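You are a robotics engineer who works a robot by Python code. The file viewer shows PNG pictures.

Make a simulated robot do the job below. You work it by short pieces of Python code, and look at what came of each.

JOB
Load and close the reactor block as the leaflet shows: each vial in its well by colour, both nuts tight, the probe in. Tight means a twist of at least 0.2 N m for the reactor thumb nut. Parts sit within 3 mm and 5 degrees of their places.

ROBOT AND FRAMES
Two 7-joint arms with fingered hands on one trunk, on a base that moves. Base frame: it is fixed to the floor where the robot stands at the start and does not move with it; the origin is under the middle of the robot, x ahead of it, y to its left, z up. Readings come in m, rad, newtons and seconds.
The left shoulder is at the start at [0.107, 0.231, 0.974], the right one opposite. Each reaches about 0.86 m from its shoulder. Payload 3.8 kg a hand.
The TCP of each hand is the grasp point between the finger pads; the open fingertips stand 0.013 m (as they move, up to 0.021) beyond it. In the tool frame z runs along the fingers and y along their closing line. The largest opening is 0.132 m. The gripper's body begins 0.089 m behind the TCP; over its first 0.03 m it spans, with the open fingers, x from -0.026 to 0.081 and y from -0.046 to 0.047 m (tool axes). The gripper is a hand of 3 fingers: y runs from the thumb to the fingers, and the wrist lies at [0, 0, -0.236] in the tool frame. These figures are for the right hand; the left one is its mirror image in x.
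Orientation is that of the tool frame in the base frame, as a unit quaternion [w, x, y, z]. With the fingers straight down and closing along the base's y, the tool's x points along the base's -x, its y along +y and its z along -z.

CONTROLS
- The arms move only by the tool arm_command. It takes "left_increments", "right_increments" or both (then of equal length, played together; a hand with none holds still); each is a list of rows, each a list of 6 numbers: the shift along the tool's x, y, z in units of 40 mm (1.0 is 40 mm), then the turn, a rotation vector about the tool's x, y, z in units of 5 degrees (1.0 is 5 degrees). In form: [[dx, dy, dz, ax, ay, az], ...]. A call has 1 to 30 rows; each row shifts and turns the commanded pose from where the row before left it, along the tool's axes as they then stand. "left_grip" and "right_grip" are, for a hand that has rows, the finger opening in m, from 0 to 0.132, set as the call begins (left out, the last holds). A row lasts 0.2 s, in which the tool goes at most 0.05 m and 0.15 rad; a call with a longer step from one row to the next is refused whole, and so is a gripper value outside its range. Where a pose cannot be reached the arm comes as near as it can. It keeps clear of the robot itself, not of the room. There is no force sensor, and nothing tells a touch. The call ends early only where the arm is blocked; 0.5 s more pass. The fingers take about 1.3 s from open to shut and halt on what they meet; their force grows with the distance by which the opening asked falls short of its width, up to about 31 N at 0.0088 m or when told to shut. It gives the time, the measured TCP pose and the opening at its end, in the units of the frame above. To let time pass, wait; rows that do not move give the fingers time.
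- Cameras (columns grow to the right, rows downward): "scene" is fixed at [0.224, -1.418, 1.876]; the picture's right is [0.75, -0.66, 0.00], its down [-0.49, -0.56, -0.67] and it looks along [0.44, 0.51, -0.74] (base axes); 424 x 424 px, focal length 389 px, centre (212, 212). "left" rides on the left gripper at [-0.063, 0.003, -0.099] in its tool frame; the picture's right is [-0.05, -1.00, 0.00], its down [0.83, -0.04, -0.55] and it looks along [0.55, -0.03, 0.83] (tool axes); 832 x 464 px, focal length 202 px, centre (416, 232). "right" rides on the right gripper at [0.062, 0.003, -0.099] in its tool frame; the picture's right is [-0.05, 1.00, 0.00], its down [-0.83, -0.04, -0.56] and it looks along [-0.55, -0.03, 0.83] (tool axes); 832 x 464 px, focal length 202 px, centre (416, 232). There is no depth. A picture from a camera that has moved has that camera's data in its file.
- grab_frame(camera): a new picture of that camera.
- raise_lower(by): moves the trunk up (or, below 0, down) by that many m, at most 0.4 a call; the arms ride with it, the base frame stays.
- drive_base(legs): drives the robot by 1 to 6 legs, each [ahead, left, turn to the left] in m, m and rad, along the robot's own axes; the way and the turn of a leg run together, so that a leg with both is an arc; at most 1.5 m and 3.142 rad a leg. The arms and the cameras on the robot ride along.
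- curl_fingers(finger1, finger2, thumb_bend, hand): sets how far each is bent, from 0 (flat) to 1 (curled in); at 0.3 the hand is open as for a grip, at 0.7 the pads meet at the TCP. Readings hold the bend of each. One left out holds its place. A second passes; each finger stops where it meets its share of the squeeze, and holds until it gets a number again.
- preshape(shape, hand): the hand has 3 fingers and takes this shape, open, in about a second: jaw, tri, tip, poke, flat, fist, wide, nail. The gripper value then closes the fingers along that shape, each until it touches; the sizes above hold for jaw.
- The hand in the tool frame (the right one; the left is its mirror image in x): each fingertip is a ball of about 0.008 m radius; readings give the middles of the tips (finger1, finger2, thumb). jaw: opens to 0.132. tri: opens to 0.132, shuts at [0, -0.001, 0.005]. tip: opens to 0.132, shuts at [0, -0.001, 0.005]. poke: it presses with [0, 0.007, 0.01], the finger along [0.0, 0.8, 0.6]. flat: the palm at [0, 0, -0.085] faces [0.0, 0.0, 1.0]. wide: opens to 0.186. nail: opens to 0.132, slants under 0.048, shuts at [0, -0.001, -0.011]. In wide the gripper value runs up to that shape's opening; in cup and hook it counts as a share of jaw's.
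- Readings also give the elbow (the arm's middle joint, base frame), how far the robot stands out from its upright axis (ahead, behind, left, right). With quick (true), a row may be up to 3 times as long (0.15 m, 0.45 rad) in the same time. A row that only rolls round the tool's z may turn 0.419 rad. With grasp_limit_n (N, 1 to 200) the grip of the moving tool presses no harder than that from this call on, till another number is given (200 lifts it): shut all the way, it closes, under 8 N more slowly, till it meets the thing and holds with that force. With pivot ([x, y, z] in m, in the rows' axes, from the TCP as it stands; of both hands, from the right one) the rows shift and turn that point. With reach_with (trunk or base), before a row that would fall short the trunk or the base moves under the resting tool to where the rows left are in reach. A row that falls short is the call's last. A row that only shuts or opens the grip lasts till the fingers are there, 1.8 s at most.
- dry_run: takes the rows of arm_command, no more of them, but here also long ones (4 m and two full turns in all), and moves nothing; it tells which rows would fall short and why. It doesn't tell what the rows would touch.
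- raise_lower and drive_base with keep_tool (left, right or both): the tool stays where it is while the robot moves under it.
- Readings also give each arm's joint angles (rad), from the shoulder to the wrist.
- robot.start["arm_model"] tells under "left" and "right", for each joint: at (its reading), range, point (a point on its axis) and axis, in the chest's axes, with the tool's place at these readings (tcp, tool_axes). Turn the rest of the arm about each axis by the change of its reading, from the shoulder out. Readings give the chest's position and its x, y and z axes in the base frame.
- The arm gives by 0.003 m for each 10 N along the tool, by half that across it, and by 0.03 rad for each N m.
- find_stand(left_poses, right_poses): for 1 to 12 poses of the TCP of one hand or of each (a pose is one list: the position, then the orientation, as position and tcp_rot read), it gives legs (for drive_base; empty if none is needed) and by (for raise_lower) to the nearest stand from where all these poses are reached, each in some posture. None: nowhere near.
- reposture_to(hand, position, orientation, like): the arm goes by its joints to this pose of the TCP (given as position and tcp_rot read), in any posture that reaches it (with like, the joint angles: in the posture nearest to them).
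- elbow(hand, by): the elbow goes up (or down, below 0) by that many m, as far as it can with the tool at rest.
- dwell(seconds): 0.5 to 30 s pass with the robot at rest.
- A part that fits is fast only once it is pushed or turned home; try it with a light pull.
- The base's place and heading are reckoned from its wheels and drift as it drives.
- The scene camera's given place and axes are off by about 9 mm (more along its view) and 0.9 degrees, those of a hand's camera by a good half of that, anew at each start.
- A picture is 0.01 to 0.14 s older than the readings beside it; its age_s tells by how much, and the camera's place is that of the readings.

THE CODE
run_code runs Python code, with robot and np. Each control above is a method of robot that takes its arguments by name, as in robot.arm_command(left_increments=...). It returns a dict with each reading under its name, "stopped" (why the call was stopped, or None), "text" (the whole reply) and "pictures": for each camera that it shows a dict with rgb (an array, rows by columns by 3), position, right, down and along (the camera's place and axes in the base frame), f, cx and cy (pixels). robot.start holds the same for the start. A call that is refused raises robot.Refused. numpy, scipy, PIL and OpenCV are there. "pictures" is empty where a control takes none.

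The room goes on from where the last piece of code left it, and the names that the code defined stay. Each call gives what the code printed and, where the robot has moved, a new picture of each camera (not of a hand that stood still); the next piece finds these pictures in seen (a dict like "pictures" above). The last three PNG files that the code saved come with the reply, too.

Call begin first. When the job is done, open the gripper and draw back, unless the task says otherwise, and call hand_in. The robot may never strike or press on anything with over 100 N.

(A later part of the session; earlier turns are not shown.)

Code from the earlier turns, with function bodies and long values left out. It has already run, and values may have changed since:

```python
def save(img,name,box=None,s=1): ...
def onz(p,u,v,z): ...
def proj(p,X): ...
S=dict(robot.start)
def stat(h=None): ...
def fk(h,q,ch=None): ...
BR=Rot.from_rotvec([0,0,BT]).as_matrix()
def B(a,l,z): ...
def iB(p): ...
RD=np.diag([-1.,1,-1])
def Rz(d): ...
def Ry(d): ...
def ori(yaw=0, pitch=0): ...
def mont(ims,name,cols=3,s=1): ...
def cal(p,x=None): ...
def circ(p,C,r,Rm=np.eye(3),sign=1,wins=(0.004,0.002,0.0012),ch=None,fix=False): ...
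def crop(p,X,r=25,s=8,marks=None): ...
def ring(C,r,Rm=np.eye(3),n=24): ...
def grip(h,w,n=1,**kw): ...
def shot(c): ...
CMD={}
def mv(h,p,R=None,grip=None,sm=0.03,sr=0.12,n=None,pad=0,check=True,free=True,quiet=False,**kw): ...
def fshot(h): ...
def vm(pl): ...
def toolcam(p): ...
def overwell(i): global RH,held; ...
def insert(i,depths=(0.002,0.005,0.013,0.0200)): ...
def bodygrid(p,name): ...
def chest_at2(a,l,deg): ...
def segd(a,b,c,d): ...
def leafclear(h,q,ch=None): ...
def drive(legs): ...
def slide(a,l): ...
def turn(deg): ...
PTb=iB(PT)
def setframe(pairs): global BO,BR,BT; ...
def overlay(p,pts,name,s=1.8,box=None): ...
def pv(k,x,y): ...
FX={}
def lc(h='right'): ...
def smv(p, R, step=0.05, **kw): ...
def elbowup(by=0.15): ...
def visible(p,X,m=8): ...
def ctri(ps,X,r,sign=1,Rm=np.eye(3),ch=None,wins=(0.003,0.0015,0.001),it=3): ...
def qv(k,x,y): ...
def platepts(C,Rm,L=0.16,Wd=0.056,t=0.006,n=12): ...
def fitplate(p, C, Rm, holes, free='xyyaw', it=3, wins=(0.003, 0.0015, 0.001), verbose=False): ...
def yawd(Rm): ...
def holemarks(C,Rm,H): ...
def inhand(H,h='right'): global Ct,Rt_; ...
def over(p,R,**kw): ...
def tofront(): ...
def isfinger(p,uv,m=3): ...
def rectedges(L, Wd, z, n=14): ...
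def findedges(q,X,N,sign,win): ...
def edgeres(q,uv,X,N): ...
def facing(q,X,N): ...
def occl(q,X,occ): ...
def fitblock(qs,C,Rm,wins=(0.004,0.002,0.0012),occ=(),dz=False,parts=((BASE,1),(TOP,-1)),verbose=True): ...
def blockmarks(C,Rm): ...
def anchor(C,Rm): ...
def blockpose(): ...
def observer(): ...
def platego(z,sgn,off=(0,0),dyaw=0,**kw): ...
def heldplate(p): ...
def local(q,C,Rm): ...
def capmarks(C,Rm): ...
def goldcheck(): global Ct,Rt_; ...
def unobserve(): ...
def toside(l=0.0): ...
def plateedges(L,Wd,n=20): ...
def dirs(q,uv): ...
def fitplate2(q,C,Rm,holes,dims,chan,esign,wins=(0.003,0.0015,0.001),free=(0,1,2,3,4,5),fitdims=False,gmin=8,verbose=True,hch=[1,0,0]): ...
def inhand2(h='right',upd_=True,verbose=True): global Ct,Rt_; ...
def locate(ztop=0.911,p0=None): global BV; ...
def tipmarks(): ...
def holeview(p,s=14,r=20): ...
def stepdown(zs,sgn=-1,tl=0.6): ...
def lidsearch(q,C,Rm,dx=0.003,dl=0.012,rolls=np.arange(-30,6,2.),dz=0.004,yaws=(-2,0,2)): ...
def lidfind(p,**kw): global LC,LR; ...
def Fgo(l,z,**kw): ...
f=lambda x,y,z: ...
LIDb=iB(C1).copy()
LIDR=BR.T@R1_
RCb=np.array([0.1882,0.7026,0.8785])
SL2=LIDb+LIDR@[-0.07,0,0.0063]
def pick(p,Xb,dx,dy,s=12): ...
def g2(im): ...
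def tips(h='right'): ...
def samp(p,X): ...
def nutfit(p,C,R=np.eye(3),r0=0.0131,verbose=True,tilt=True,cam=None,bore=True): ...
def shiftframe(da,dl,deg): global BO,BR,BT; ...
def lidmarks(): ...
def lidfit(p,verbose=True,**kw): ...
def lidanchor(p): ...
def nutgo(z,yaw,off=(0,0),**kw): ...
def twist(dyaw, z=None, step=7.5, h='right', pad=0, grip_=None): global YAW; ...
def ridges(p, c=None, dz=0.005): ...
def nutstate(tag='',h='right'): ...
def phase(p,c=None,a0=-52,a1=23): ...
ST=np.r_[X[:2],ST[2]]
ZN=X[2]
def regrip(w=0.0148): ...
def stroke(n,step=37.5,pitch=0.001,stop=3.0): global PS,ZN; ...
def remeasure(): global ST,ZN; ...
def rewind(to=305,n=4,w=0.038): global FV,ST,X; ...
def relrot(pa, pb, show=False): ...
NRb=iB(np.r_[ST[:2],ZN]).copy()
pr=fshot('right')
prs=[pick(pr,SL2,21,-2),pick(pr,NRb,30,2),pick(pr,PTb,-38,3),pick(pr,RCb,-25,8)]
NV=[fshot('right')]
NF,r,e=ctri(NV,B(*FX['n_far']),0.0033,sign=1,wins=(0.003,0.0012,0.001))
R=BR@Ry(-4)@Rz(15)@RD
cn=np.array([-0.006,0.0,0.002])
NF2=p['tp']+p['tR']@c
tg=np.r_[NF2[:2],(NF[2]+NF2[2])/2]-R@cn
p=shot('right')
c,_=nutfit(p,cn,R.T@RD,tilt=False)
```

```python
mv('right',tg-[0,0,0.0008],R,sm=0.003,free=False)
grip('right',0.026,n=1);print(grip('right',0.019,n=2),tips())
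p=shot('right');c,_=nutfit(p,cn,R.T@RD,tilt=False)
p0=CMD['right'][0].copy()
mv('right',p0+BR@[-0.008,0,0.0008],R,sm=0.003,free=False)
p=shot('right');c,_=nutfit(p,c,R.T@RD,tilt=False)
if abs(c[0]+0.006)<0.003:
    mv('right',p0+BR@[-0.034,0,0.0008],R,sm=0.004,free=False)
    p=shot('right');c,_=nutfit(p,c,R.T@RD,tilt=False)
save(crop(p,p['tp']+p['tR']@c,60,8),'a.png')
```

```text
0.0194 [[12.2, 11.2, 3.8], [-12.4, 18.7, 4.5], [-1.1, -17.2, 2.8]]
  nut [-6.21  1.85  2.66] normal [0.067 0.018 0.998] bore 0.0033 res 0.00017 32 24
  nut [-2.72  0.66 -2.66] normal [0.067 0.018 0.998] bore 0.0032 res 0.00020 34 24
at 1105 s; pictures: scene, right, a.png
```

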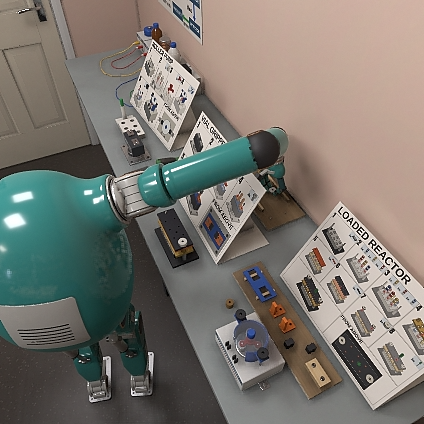

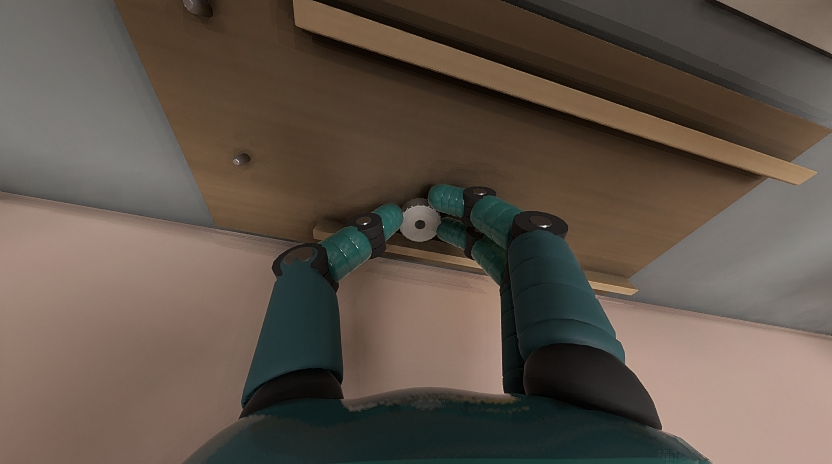

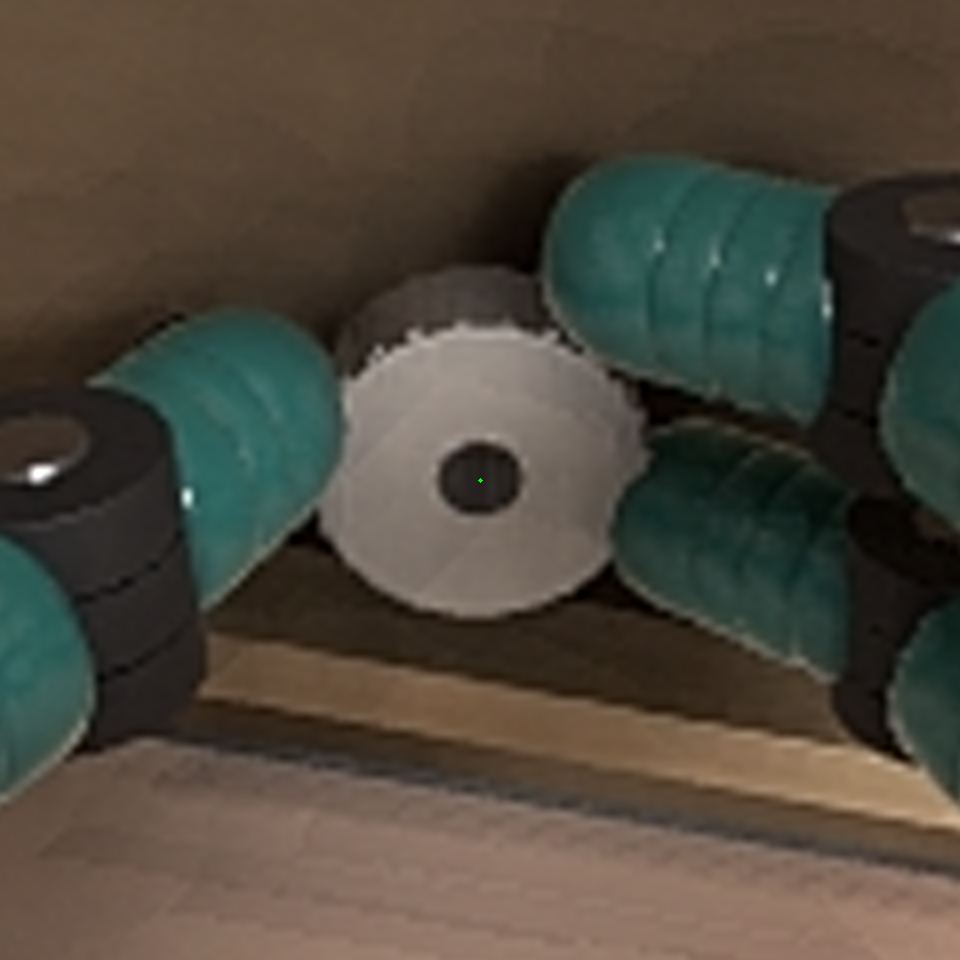

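```python
mv('right',p0+BR@[-0.034,0,0.0008],R,sm=0.004,free=False)
p=shot('right');ims=[crop(p,p['tp']+p['tR']@cn,50,6,[])]
grip('right',0.038,n=3)
mv('right',p0+BR@[-0.034,0,0.02],R,sm=0.008)
NV=[fshot('right')]
smv(B(0.445,0.03,0.915),ori(0));NV.append(fshot('right'))
c,Rr=nutfit(NV[-1],ori(0).T@(NF+BR@[-0.034,0,0]-CMD['right'][0]));c,_=nutfit(NV[-1],c,tilt=False);NN=NV[-1]['tp']+NV[-1]['tR']@c;print(iB(NN))
mont(ims+[crop(q,NN,50,6) for q in NV],'a.png',3)
```

```text
at [0.4448 0.0301 0.9151] leaf 0.103 [0.901, 1.993, -1.374, 1.552, -1.107, 1.049, 2.47]
  nut [-4.57 -0.25 27.09] normal [-0.33   0.286  0.9  ] bore 0.0033 res 0.00043 59 20
  nut [-1.78 -0.27 22.22] normal [-0.  0.  1.] bore 0.0031 res 0.00048 63 18
[0.4467 0.0303 0.8927]
at 1110 s; pictures: scene, right, a.png
```

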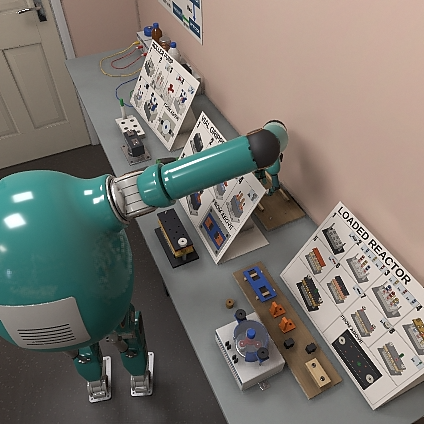

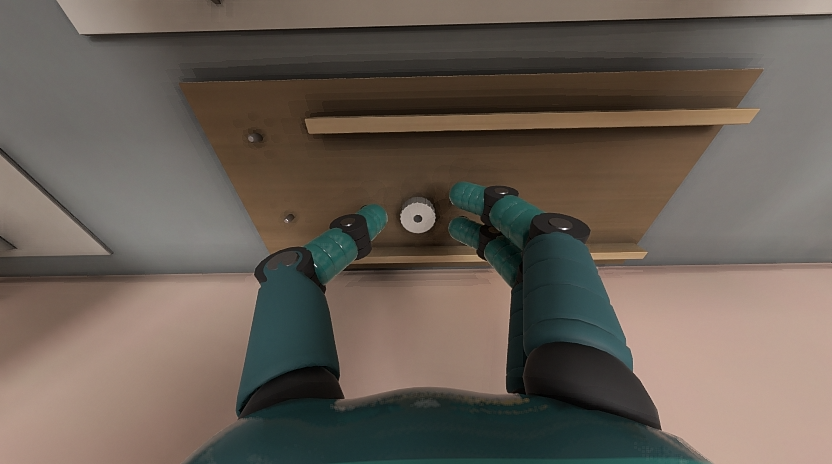

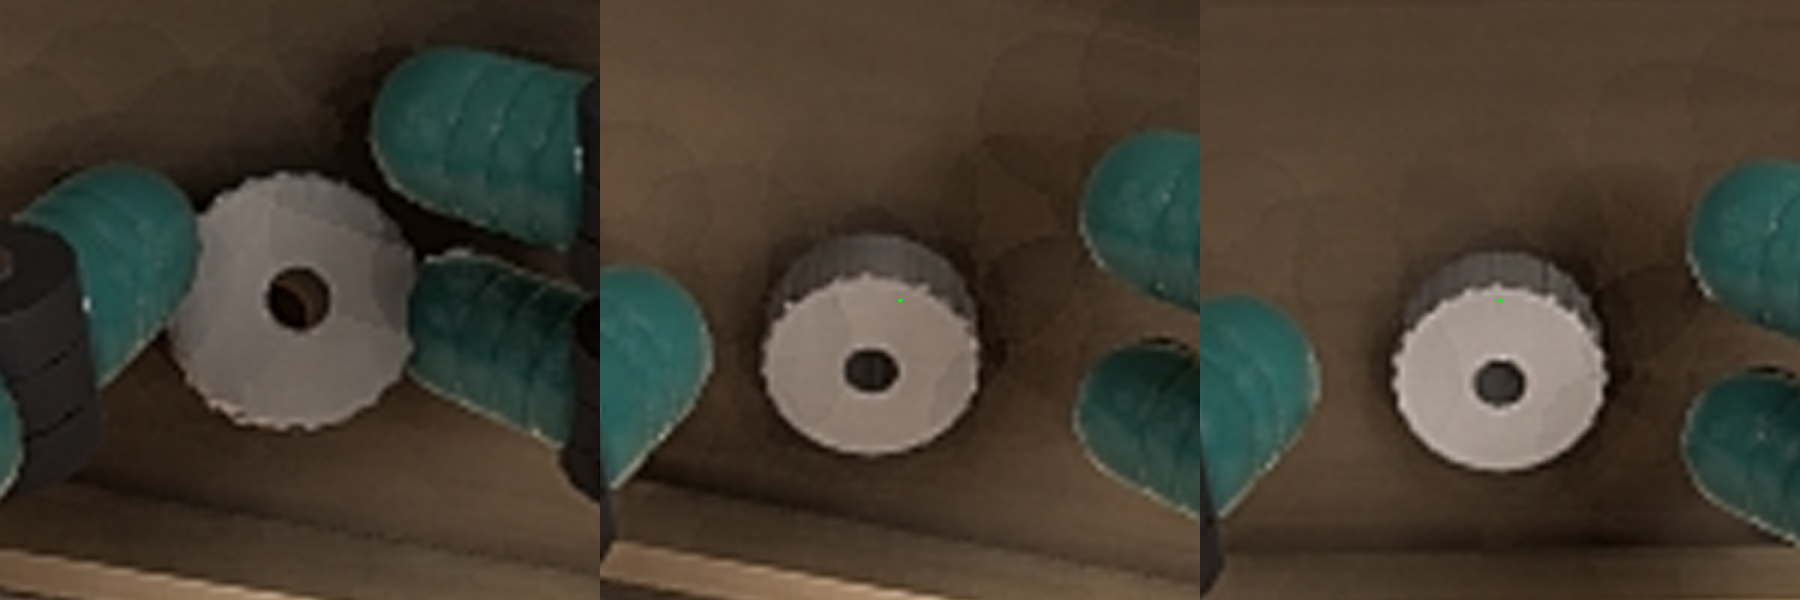

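```python
q=NV[-1];NN=onz(cal(q),418,218.5,0.8877)
c,Rr=nutfit(q,q['tR'].T@(NN-q['tp']));c,_=nutfit(q,c,tilt=False);NN=q['tp']+q['tR']@c;print(iB(NN))
R=ori(0);cn=np.array([0,0.002,0.0]);tg=NN-R@cn
mv('right',tg+[0,0,0.015],R,sm=0.008)
p=fshot('right');c,_=nutfit(p,R.T@(NN-CMD['right'][0]),tilt=False);NN=p['tp']+p['tR']@c;print(iB(NN));tg=NN-R@cn
mv('right',tg+[0,0,0.006],R,sm=0.006);mv('right',tg+[0,0,0.0003],R,sm=0.003,free=False)
p=shot('right');Cn,Rn=nutfit(p,cn,tilt=False);print(BR.T@(p['tp']-CMD['right'][0]))
save(crop(p,p['tp']+p['tR']@Cn,50,8),'a.png')
```

```text
nut [-15.07  -0.86  25.93] normal [0.017 0.01  1.   ] bore 0.0033 res 0.00018 72 24
  nut [-15.33  -0.84  26.42] normal [0. 0. 1.] bore 0.0033 res 0.00019 72 24
[0.4603 0.0297 0.8884]
  nut [-0.09  2.36 16.47] normal [ 0. -0.  1.] bore 0.0033 res 0.00021 72 24
[0.4604 0.0302 0.8871]
  nut [0.06 1.48 0.13] normal [ 0. -0.  1.] bore 0.0033 res 0.00023 72 24
[0.0004 0.0004 0.0003]
at 1113 s; pictures: scene, right, a.png
```

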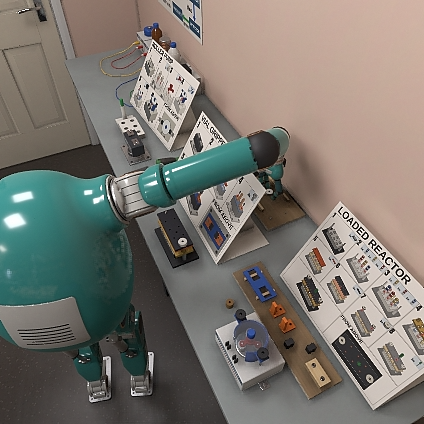

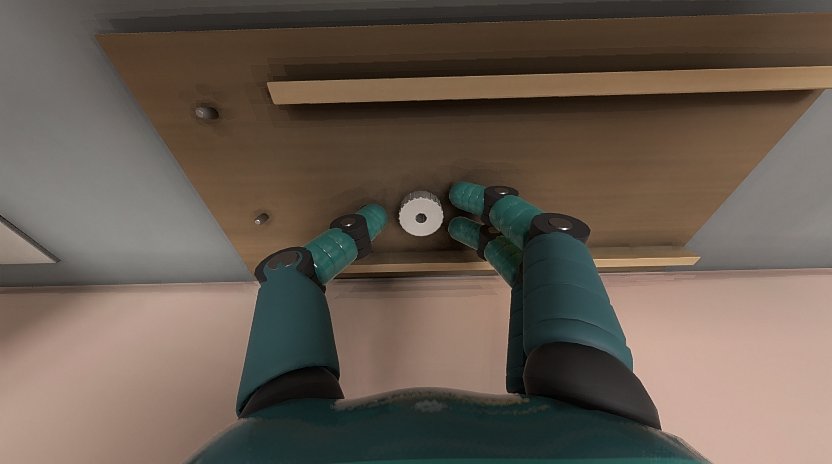

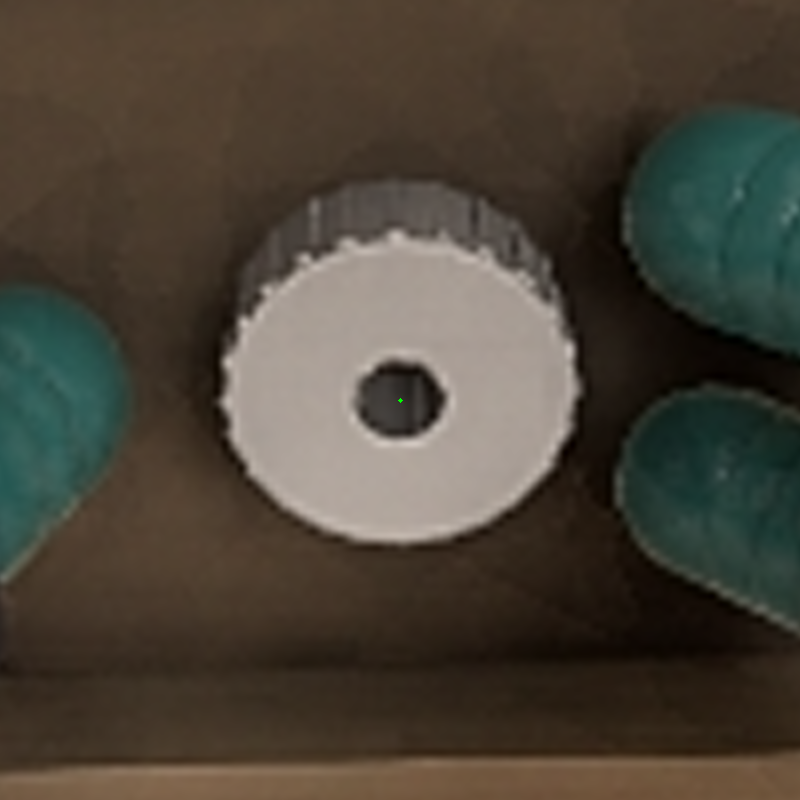

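```python
for w in (0.025,0.0215,0.018,0.0148):
    print(grip('right',w,n=2),tips())
p=shot('right');Cn,Rn=nutfit(p,Cn,tilt=False)
p0=CMD['right'][0].copy()
mv('right',p0+[0,0,0.006],R,sm=0.003);mv('right',p0+BR@[-0.01,0,0.03],R,sm=0.008)
p=shot('right');Cn,Rn=nutfit(p,Cn,tilt=False);nutfit(p,Cn);print(S['right_grip_width'],tips())
save(crop(p,p['tp']+p['tR']@Cn,45,9),'a.png')
```

```text
0.0248 [[12.3, 21.1, 5.1], [-12.5, 20.2, 4.5], [-0.7, -23.2, 4.8]]
0.0214 [[12.3, 19.1, 4.7], [-11.8, 19.2, 4.9], [0.3, -20.8, 4.1]]
0.0202 [[11.9, 17.5, 5.5], [-12.1, 15.5, 4.7], [0.4, -16.7, 2.5]]
0.0179 [[12.4, 16.2, 5.8], [-12.1, 15.5, 4.7], [0.4, -16.7, 2.5]]
  nut [-0.06  2.05 -0.02] normal [ 0. -0.  1.] bore 0.0033 res 0.00020 30 24
  nut [ 0.14  1.89 -0.2 ] normal [ 0. -0.  1.] bore 0.0033 res 0.00020 31 24
  nut [ 0.73  1.93 -1.25] normal [ 0.014 -0.001  1.   ] bore 0.0033 res 0.00018 30 24
0.0177 [[12.4, 16.2, 5.8], [-12.1, 15.5, 4.7], [-0.1, -17.6, 4.2]]
at 1119 s; pictures: scene, right, a.png
```

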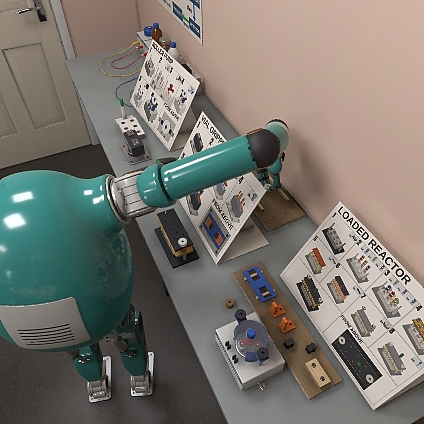

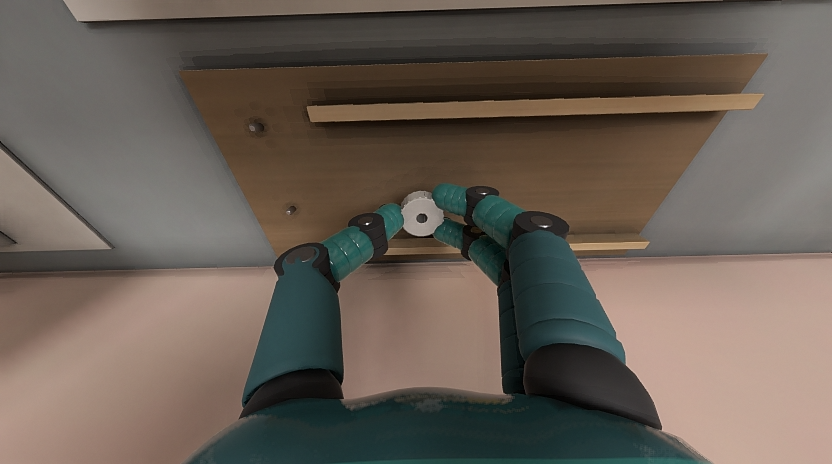

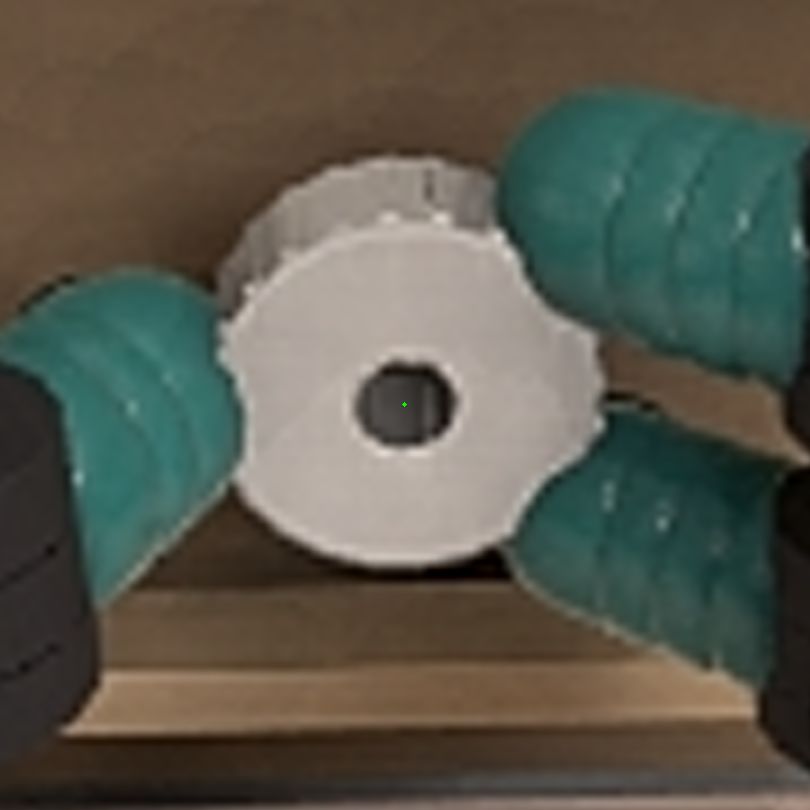

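```python
smv(B(0.435,0.035,1.17),ori(5))
over(B(0.3,0.04,1.18),ori(90));over(B(0.2,0.19,1.18),ori(160))
p=shot('right');Cn,Rn=nutfit(p,Cn,tilt=False);print(S['right_grip_width'],tips())
tofront();shiftframe(-0.003,-0.011,-1.7)
over(B(0.02,-0.15,1.12),ori(90));over(B(0.07,0.06,1.03),ori(90))
pr=fshot('right');Cn,Rn=nutfit(pr,Cn,tilt=False)
overlay(pr,lidmarks(),'a.png',s=3.5,box=(280,0,540,260))
```

```text
at [0.4346 0.035  1.1696] leaf 0.128 [1.079, 2.098, -0.841, 1.358, -1.176, 1.81, 2.405]
 at [0.2996 0.0403 1.1816] elbow [ 0.2011 -0.2301  1.3354] [1.316, 2.29, -0.908, 1.895, -1.009, 1.791, 1.309]
 at [0.2007 0.1913 1.1799] elbow [ 0.283  -0.0656  1.2841] [1.428, 1.663, -0.674, 1.93, -1.122, 1.984, 0.757]
  nut [-2.21  1.66  2.96] normal [-0. -0.  1.] bore 0.0034 res 0.00014 31 24
0.0177 [[12.4, 16.2, 5.8], [-12.1, 15.5, 4.7], [-0.1, -17.6, 4.2]]
base [-0.3584  0.0641  0.    ] 69.41509428502107
base [-0.3649  0.0612  0.    ] -1.8035596497402564
base [-0.3398  0.1175  0.    ] -1.688968090714095
 at [ 0.0202 -0.1501  1.1214] elbow [-0.1429 -0.3834  1.2623] [1.454, 1.407, -0.803, 2.046, -1.218, 1.862, 1.054]
 at [0.0698 0.0593 1.03  ] elbow [-0.0042 -0.2223  1.2144] [1.628, 0.78, -1.075, 1.847, -1.475, 1.735, 1.419]
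  nut [-1.43  1.78  2.84] normal [-0.  0.  1.] bore 0.0034 res 0.00020 31 24
at 1145 s; pictures: scene, right, left, a.png
```

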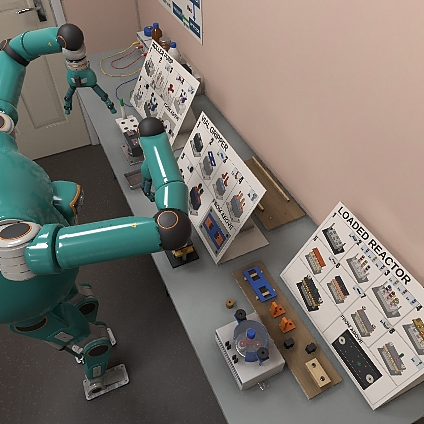

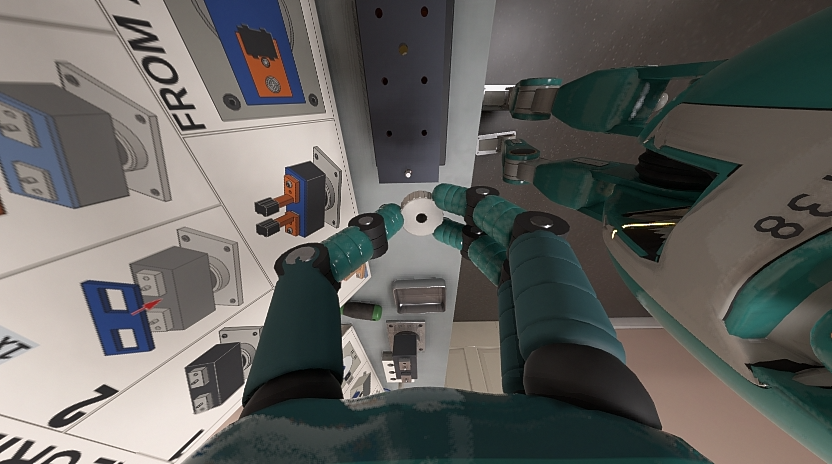

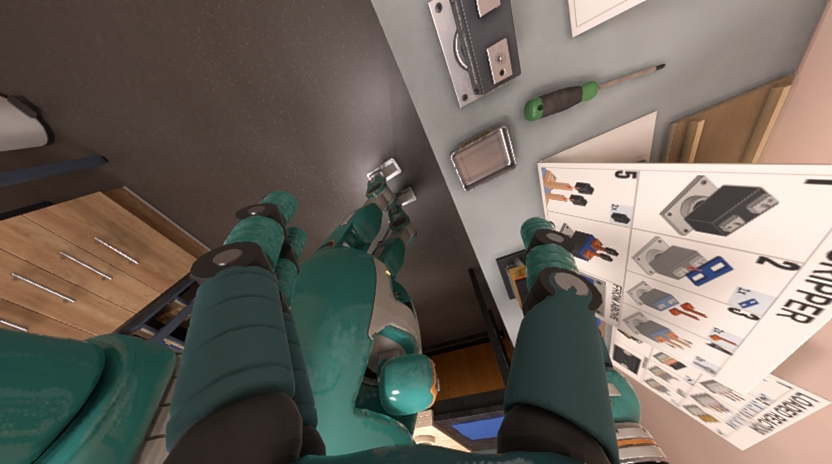

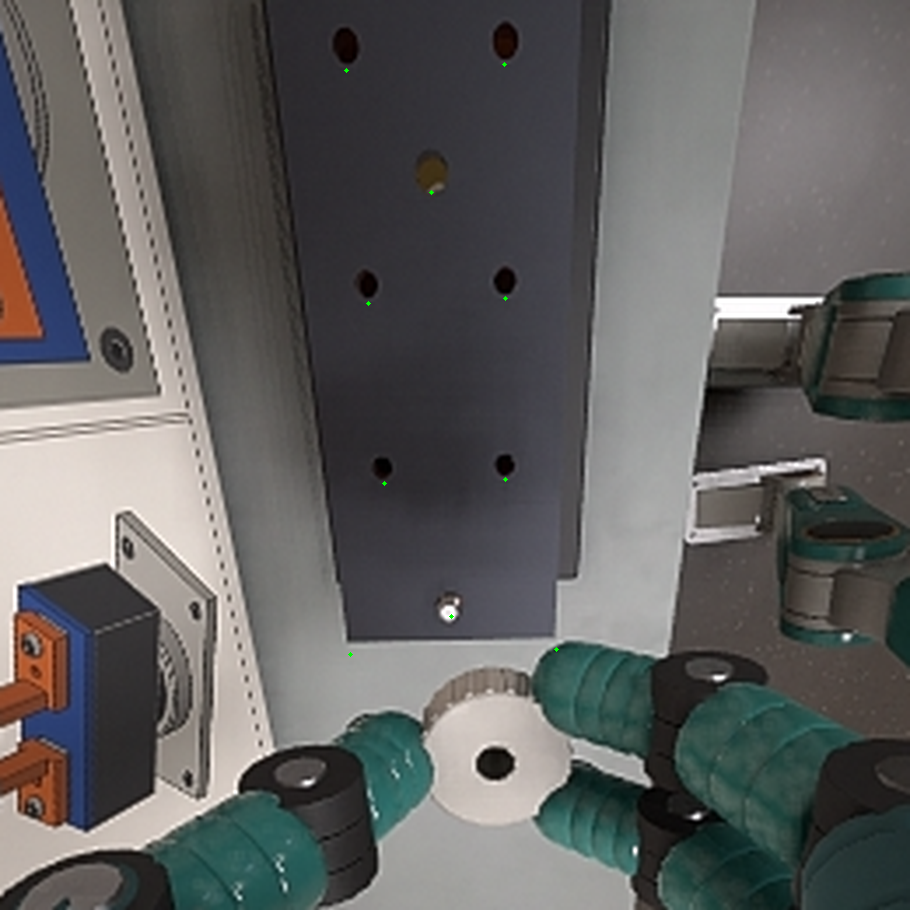

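```python
shiftframe(0,-0.0033,0);lidanchor(pr)
def borefix(p,z=0.0003):
    t=toolcam(p);c,r,e=circ(t,Cn,0.0033,np.eye(3),1,wins=(0.002,0.0012,0.001));d=c-t['position'];return t['position']+d*(z-t['position'][2])/d[2]
Cn=borefix(pr);print(Cn)
mv('right',B(0.078,0.09,0.99),ori(90),sm=0.02);SV=[fshot('right')];lidanchor(SV[0])
mv('right',B(0.055,0.062,0.99),ori(180),sm=0.02);SV.append(fshot('right'))
mv('right',B(0.078,0.03,0.99),ori(270),sm=0.02);SV.append(fshot('right'))
for p in SV: C,Rm=lidfit(p);print(iB(C))
mont([crop(p,B(*SL2),12,18,[ring(B(*SL2),0.002,n=8)]) for p in SV],'a.png',4)
mv('left',B(0.0,0.32,1.1),ori(30));mv('left',B(0.0,0.27,1.05),ori(120,0));mv('left',B(0.0,0.21,0.96),ori(120,-48));stat()
```

```text
holes 7 edges 73 res 0.00012 
  lid [ 0.0762 -0.0086  0.9448] [ 0.3773 -0.2007 -0.4105]
frame shift [-0.      0.0006  0.    ] deg -0.41 res 3.2705249319864294e-07
[-0.      0.0017  0.0003]
  holes 3 edges 60 res 0.00019 
  lid [ 0.0771 -0.0089  0.9451] [-0.1615 -0.2748  0.0762]
frame shift [ 0.0008 -0.0004  0.    ] deg 0.08 res 6.621158410435868e-07
  holes 3 edges 60 res 0.00015 
[ 0.0763 -0.0087  0.9451]
  holes 7 edges 59 res 0.00009 
[ 0.0762 -0.008   0.9445]
  holes 5 edges 69 res 0.00011 
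[ 0.0755 -0.0072  0.9462]
Traceback (most recent call last):
  File "code173", line 11, in <module>
    mv('left',B(0.0,0.32,1.1),ori(30));mv('left',B(0.0,0.27,1.05),ori(120,0));mv('left',B(0.0,0.21,0.96),ori(120,-48));stat()
                                                                              ~~^^^^^^^^^^^^^^^^^^^^^^^^^^^^^^^^^^^^^^
  File "code36", line 16, in mv
    if 'every row is in reach' not in t: raise Short(t)
                                         ^^^^^^^^^^^^^^
Short: left hand would fall short: row 8 (row 8: joint 4 at its end (1 is at the shoulder); short by 0.007 m and 0.052 rad; another posture of the arm reaches the last pose; with reach_with the robot looks for a place from which the rows are in reach)
left fingertips at the last pose, as now bent (base frame): [[0.544, -0.558, 0.947], [0.547, -0.574, 0.965], [0.69, -0.531, 0.957]]
at 1157 s; pictures: scene, right, left, a.png
```

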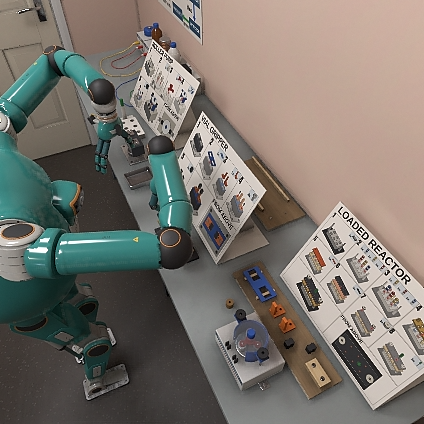

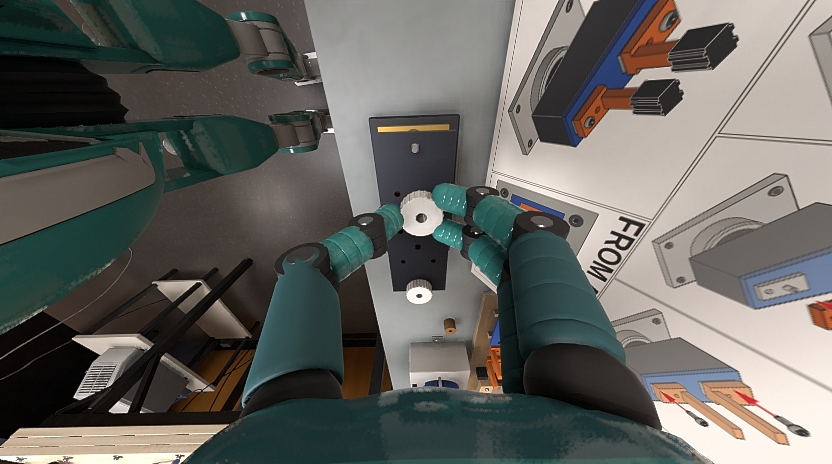

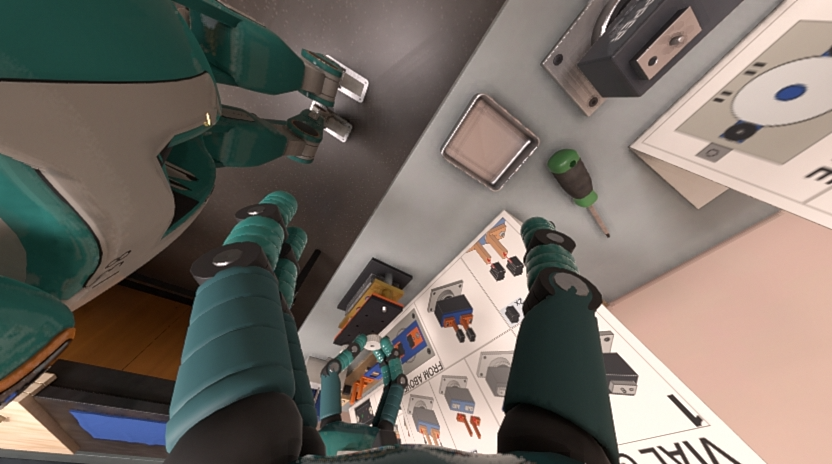

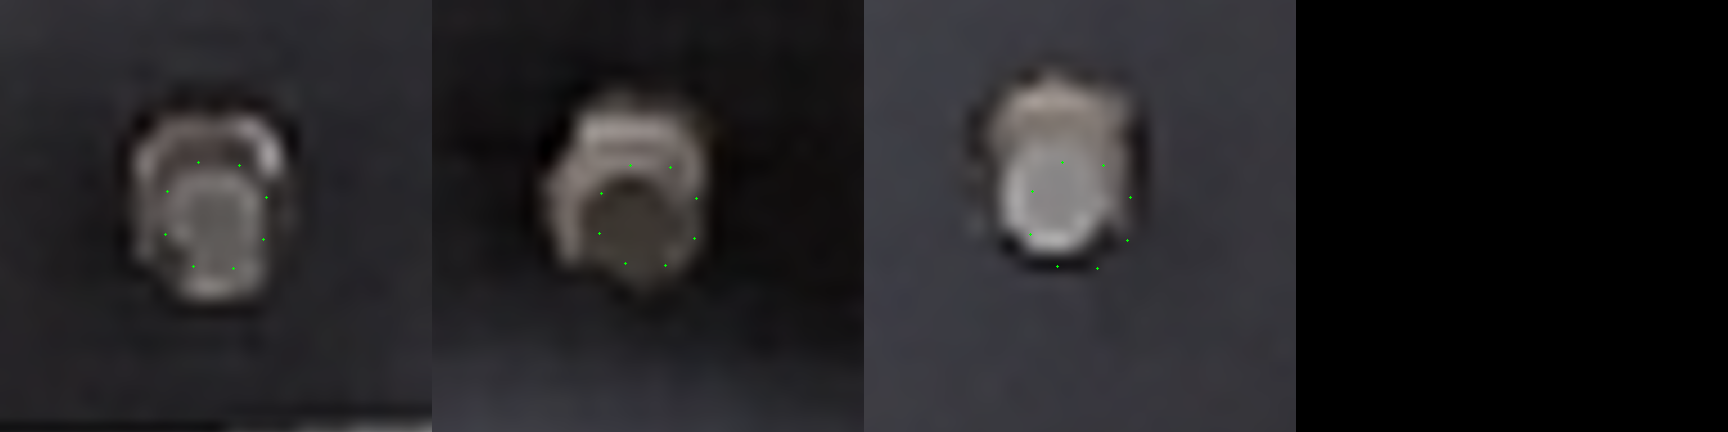

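```python
mv('left',B(0.02,0.21,0.98),ori(120,-35))
loc=[]
for q,d in zip(SV,[(-3,12),(-16,12),(-25,-19)]):
    u,v=proj(cal(q),B(*SL2));C,Rm=lidfit(q,verbose=False,free=(0,1,2,5));Xs=onz(cal(q),u+d[0]/18,v+d[1]/18,C[2]+0.0068);loc.append(Rm.T@(Xs-C));print(iB(Xs),loc[-1]*1000)
sl=np.mean(loc,0);ST=B(*(LIDb+LIDR@sl));print(iB(ST))
YAW=305
nutgo(0.985,YAW,sm=0.01);nutgo(0.971,YAW,sm=0.004)
p=nutstate('hover');Cn=borefix(p);print(Cn,S["right joints allow a turn about the tool's z of"])
pl=fshot('left')
mont([crop(p,ST+[0,0,0.01],40,11,[ring(ST,0.002,n=8)]),g2(crop(pl,ST+[0,0,0.01],22,20,[ST,ST+[0,0,0.019]]))],'a.png',2)
```

```text
[0.078  0.0616 0.9517] [-70.3139   0.0931   6.777 ]
[0.0775 0.0619 0.951 ] [-70.0158   0.0636   6.7773]
[0.077  0.062  0.9507] [-70.4914   0.2253   6.777 ]
[0.078  0.0616 0.9515]
hover zcmd 0.9715 read [-0.1  0.2 -0.1] rot [ 0.1   0.11 -0.06] | lid [ 0.9  0.1 -0.2] yaw -0.11 | bore [421.46 218.16] w 0.0179
[0.     0.0017 0.0003] [5.411, -0.524]
at 1161 s; pictures: scene, right, left, a.png
```

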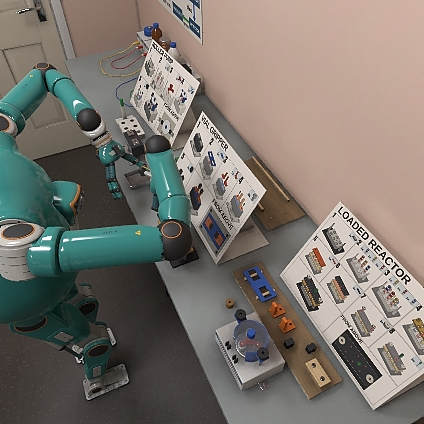

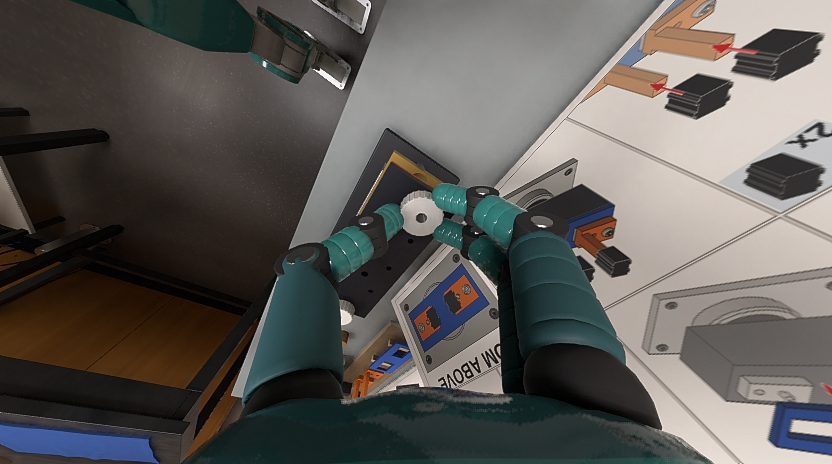

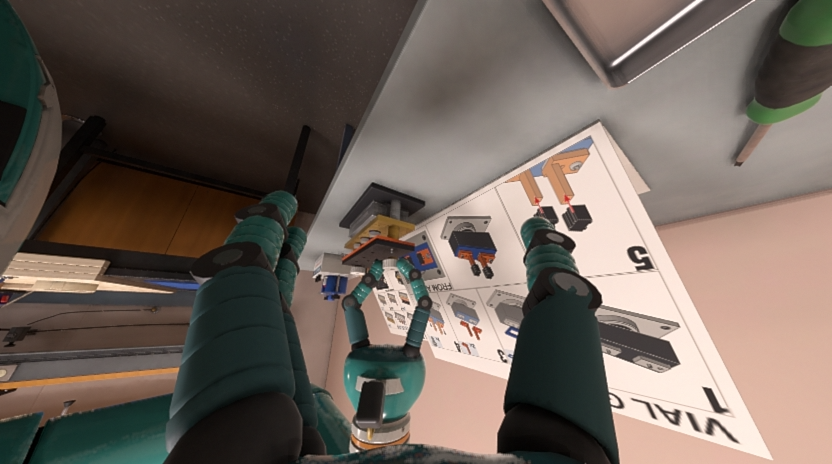

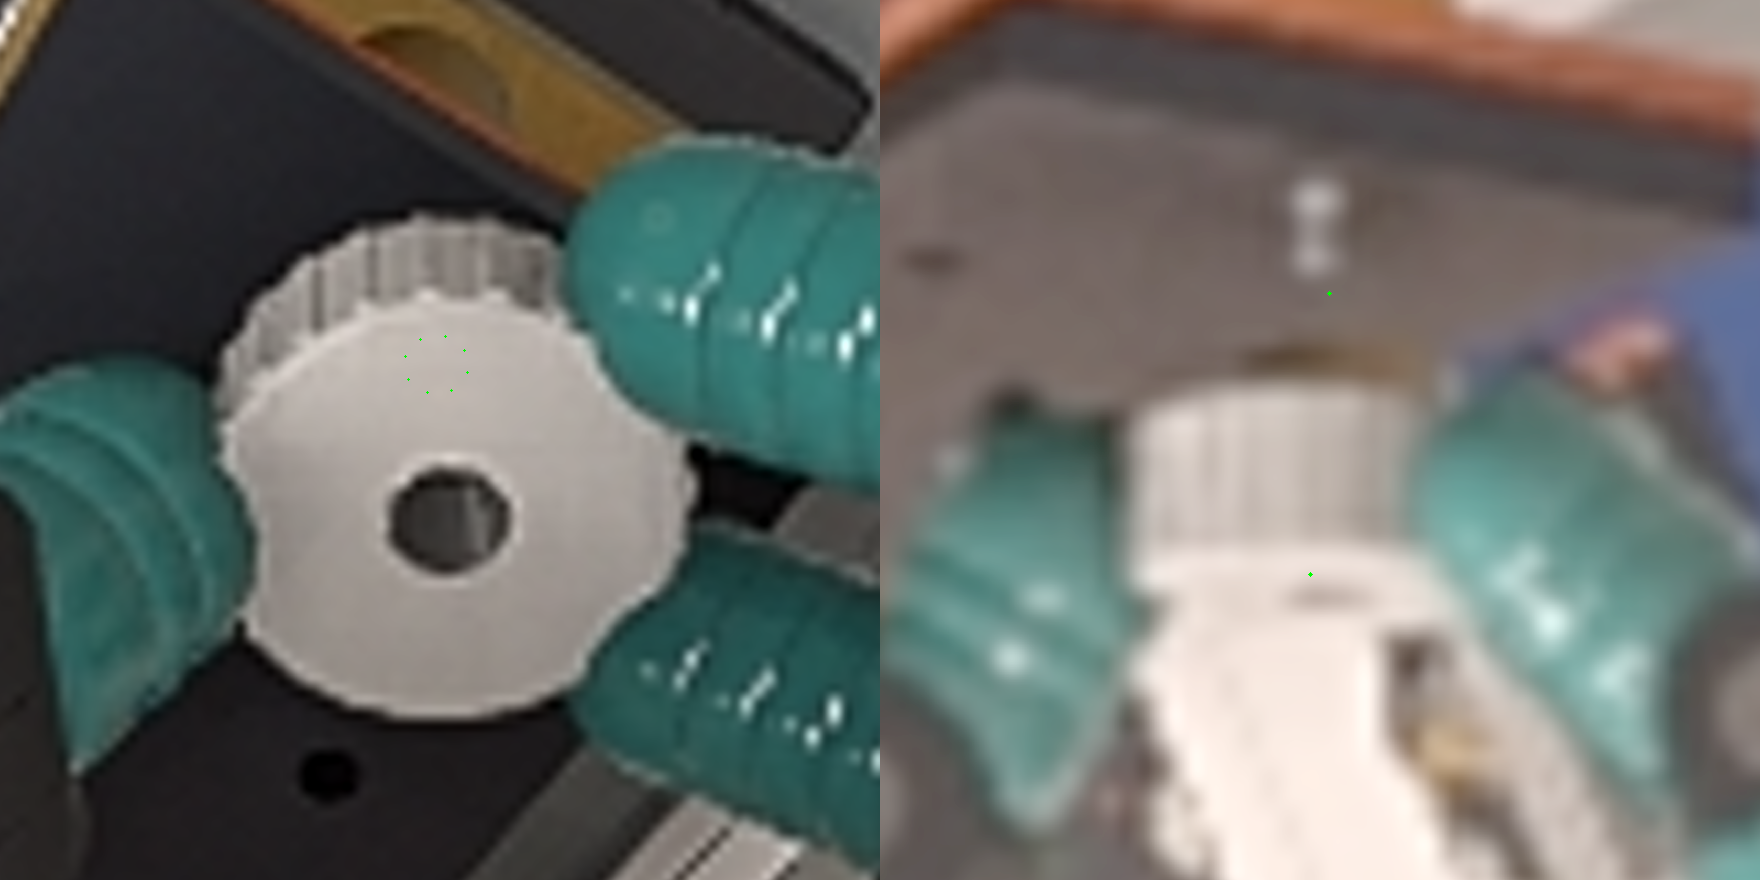

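```python
OFF=np.array([-0.0014,0.0])
ims=[]
for z in (0.968,0.966,0.9645,0.963,0.9618):
    nutgo(z,YAW,off=OFF,sm=0.002,free=False);p=nutstate();pl=shot('left');ims.append(g2(crop(pl,ST+[0,0,0.004],14,13,[])))
mont(ims,'a.png',5)
```

```text
zcmd 0.9683 read [ 0.5 -0.3 -0.2] rot [-0.18 -0.26  0.04] | lid [ 1.3 -0.7  0.4] yaw -0.03 | bore [421.41 218.2 ] w 0.0179
 zcmd 0.9663 read [-0.6 -1.2  0.1] rot [-0.2  -0.21  0.04] | lid [0.3 0.2 0.8] yaw -0.04 | bore [421.39 218.18] w 0.0179
 zcmd 0.9648 read [-0.4  0.3  0.8] rot [-0.17 -0.23  0.  ] | lid [0.2 0.2 1.3] yaw -0.12 | bore [421.46 218.24] w 0.0179
 zcmd 0.9633 read [ 0.9 -0.8 -0.1] rot [-0.18 -0.26  0.07] | lid [ 1.3 -0.2  0.2] yaw -0.01 | bore [421.76 218.39] w 0.0180
 zcmd 0.9621 read [ 0.8 -0.9  0.9] rot [-0.25 -0.21  0.06] | lid [1.2 0.  1.2] yaw -0.02 | bore [421.91 218.54] w 0.0179
at 1164 s; pictures: scene, right, a.png
```

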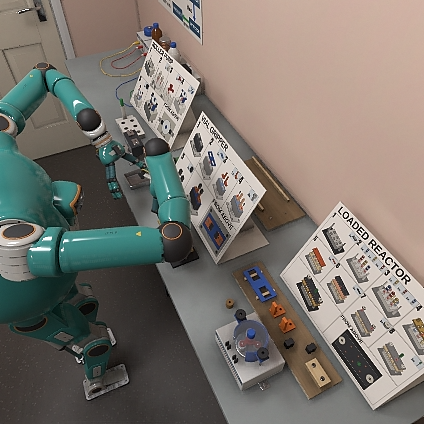

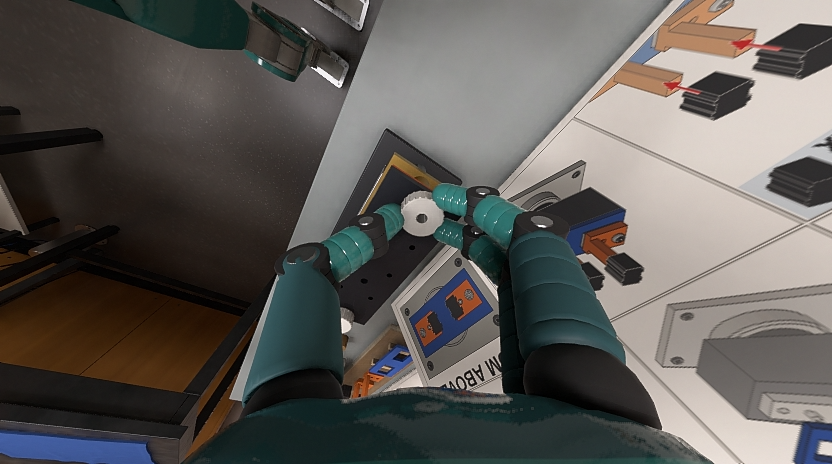

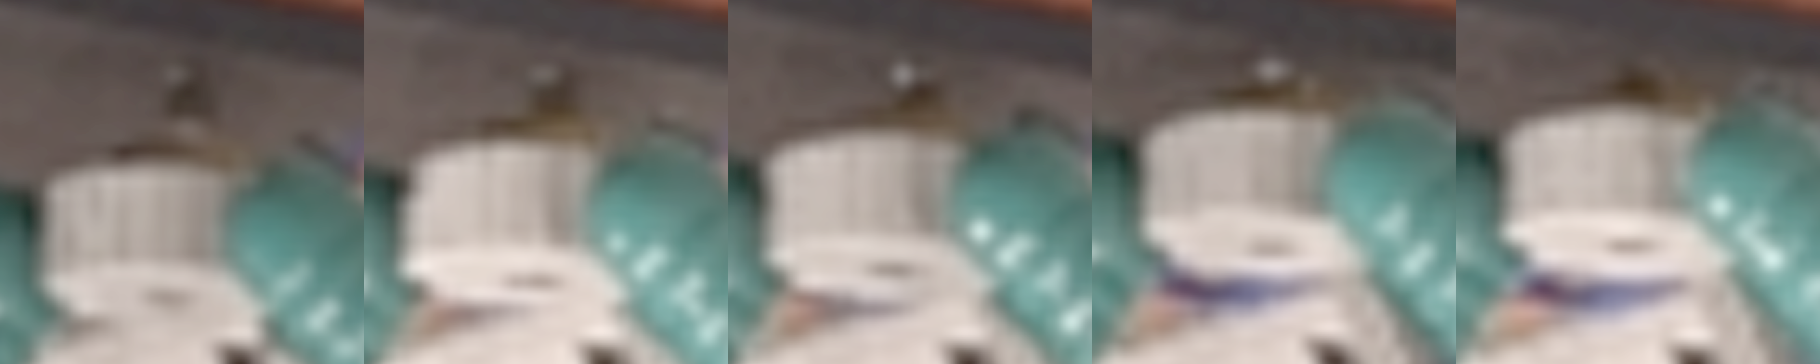

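```python
ST=ST+BR@[-0.0004,-0.0002,0];ZN=0.9612;Cn=borefix(p)
nutgo(ZN,YAW,sm=0.002,free=False)
stroke(7,step=37.5,pitch=0.0012,stop=99)
p0=CMD['right'][0].copy()
for dz in (0.0035,0.001):
    mv('right',p0+[0,0,dz],sm=0.002,free=False);p=nutstate('pull %.4f'%dz)
```

```text
start zcmd 0.9615 read [ 0.2 -0.7  1.4] rot [-0.25 -0.21  0.06] | lid [ 0.8 -0.2  1.4] yaw 0.01 | bore [421.85 218.63] w 0.0179
yaw 267 zcmd 0.9614 read [-0.3 -0.2  1.1] rot [-0.38 -0.06 -0.14] | lid [ 0.6 -0.   1.7] yaw -0.06 | bore [421.87 218.65] w 0.0180
   phase -4.0 amp 13.3 slip -1.4
yaw 230 zcmd 0.9612 read [-0.1 -0.   0.7] rot [-0.16 -0.01  0.19] | lid [ 0.7 -0.2  1.7] yaw 0.24 | bore [421.31 218.86] w 0.0180
   phase -3.9 amp 13.4 slip 0.0
yaw 192 zcmd 0.9611 read [-0.7 -1.   1.7] rot [-0.12 -0.04  0.31] | lid [ 0.5 -0.3  2.3] yaw 0.57 | bore [420.84 218.69] w 0.0180
   phase -4.7 amp 7.7 slip -0.7
yaw 155 zcmd 0.9610 read [-0.3 -0.7  2. ] rot [ 0.17 -0.04  0.05] | lid [-0.3 -0.3  1.1] yaw 0.04 | bore [420.93 219.29] w 0.0179
   phase -3.5 amp 17.4 slip 1.2
yaw 117 zcmd 0.9609 read [-0.8  0.4  1.6] rot [-0.11 -0.02  0.51] | lid [-0.1  0.   1.3] yaw 0.55 | bore [421.46 219.27] w 0.0176
   phase -3.7 amp 17.2 slip -0.2
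yaw 80 zcmd 0.9607 read [-0.1  0.2  1.5] rot [ 0.12 -0.19  0.33] | lid [0.5 0.3 1.1] yaw 0.39 | bore [421.87 219.21] w 0.0179
   phase -3.4 amp 18.9 slip 0.3
yaw 42 zcmd 0.9606 read [ 0.8 -0.1  1.7] rot [0.03 0.31 0.23] | lid [ 0.4 -0.   1.6] yaw 0.08 | bore [422.39 218.9 ] w 0.0180
   phase -2.7 amp 15.3 slip 0.7
pull 0.0035 zcmd 0.9641 read [ 0.6 -0.2 -1.6] rot [0.11 0.33 0.24] | lid [ 0.2 -0.1 -1.6] yaw 0.09 | bore [422.19 219.07] w 0.0177
pull 0.0010 zcmd 0.9616 read [ 0.5 -0.2  0.6] rot [0.14 0.24 0.25] | lid [ 0.1 -0.1  0.7] yaw 0.11 | bore [422.02 219.23] w 0.0176
at 1176 s; pictures: scene, right, a.png
```

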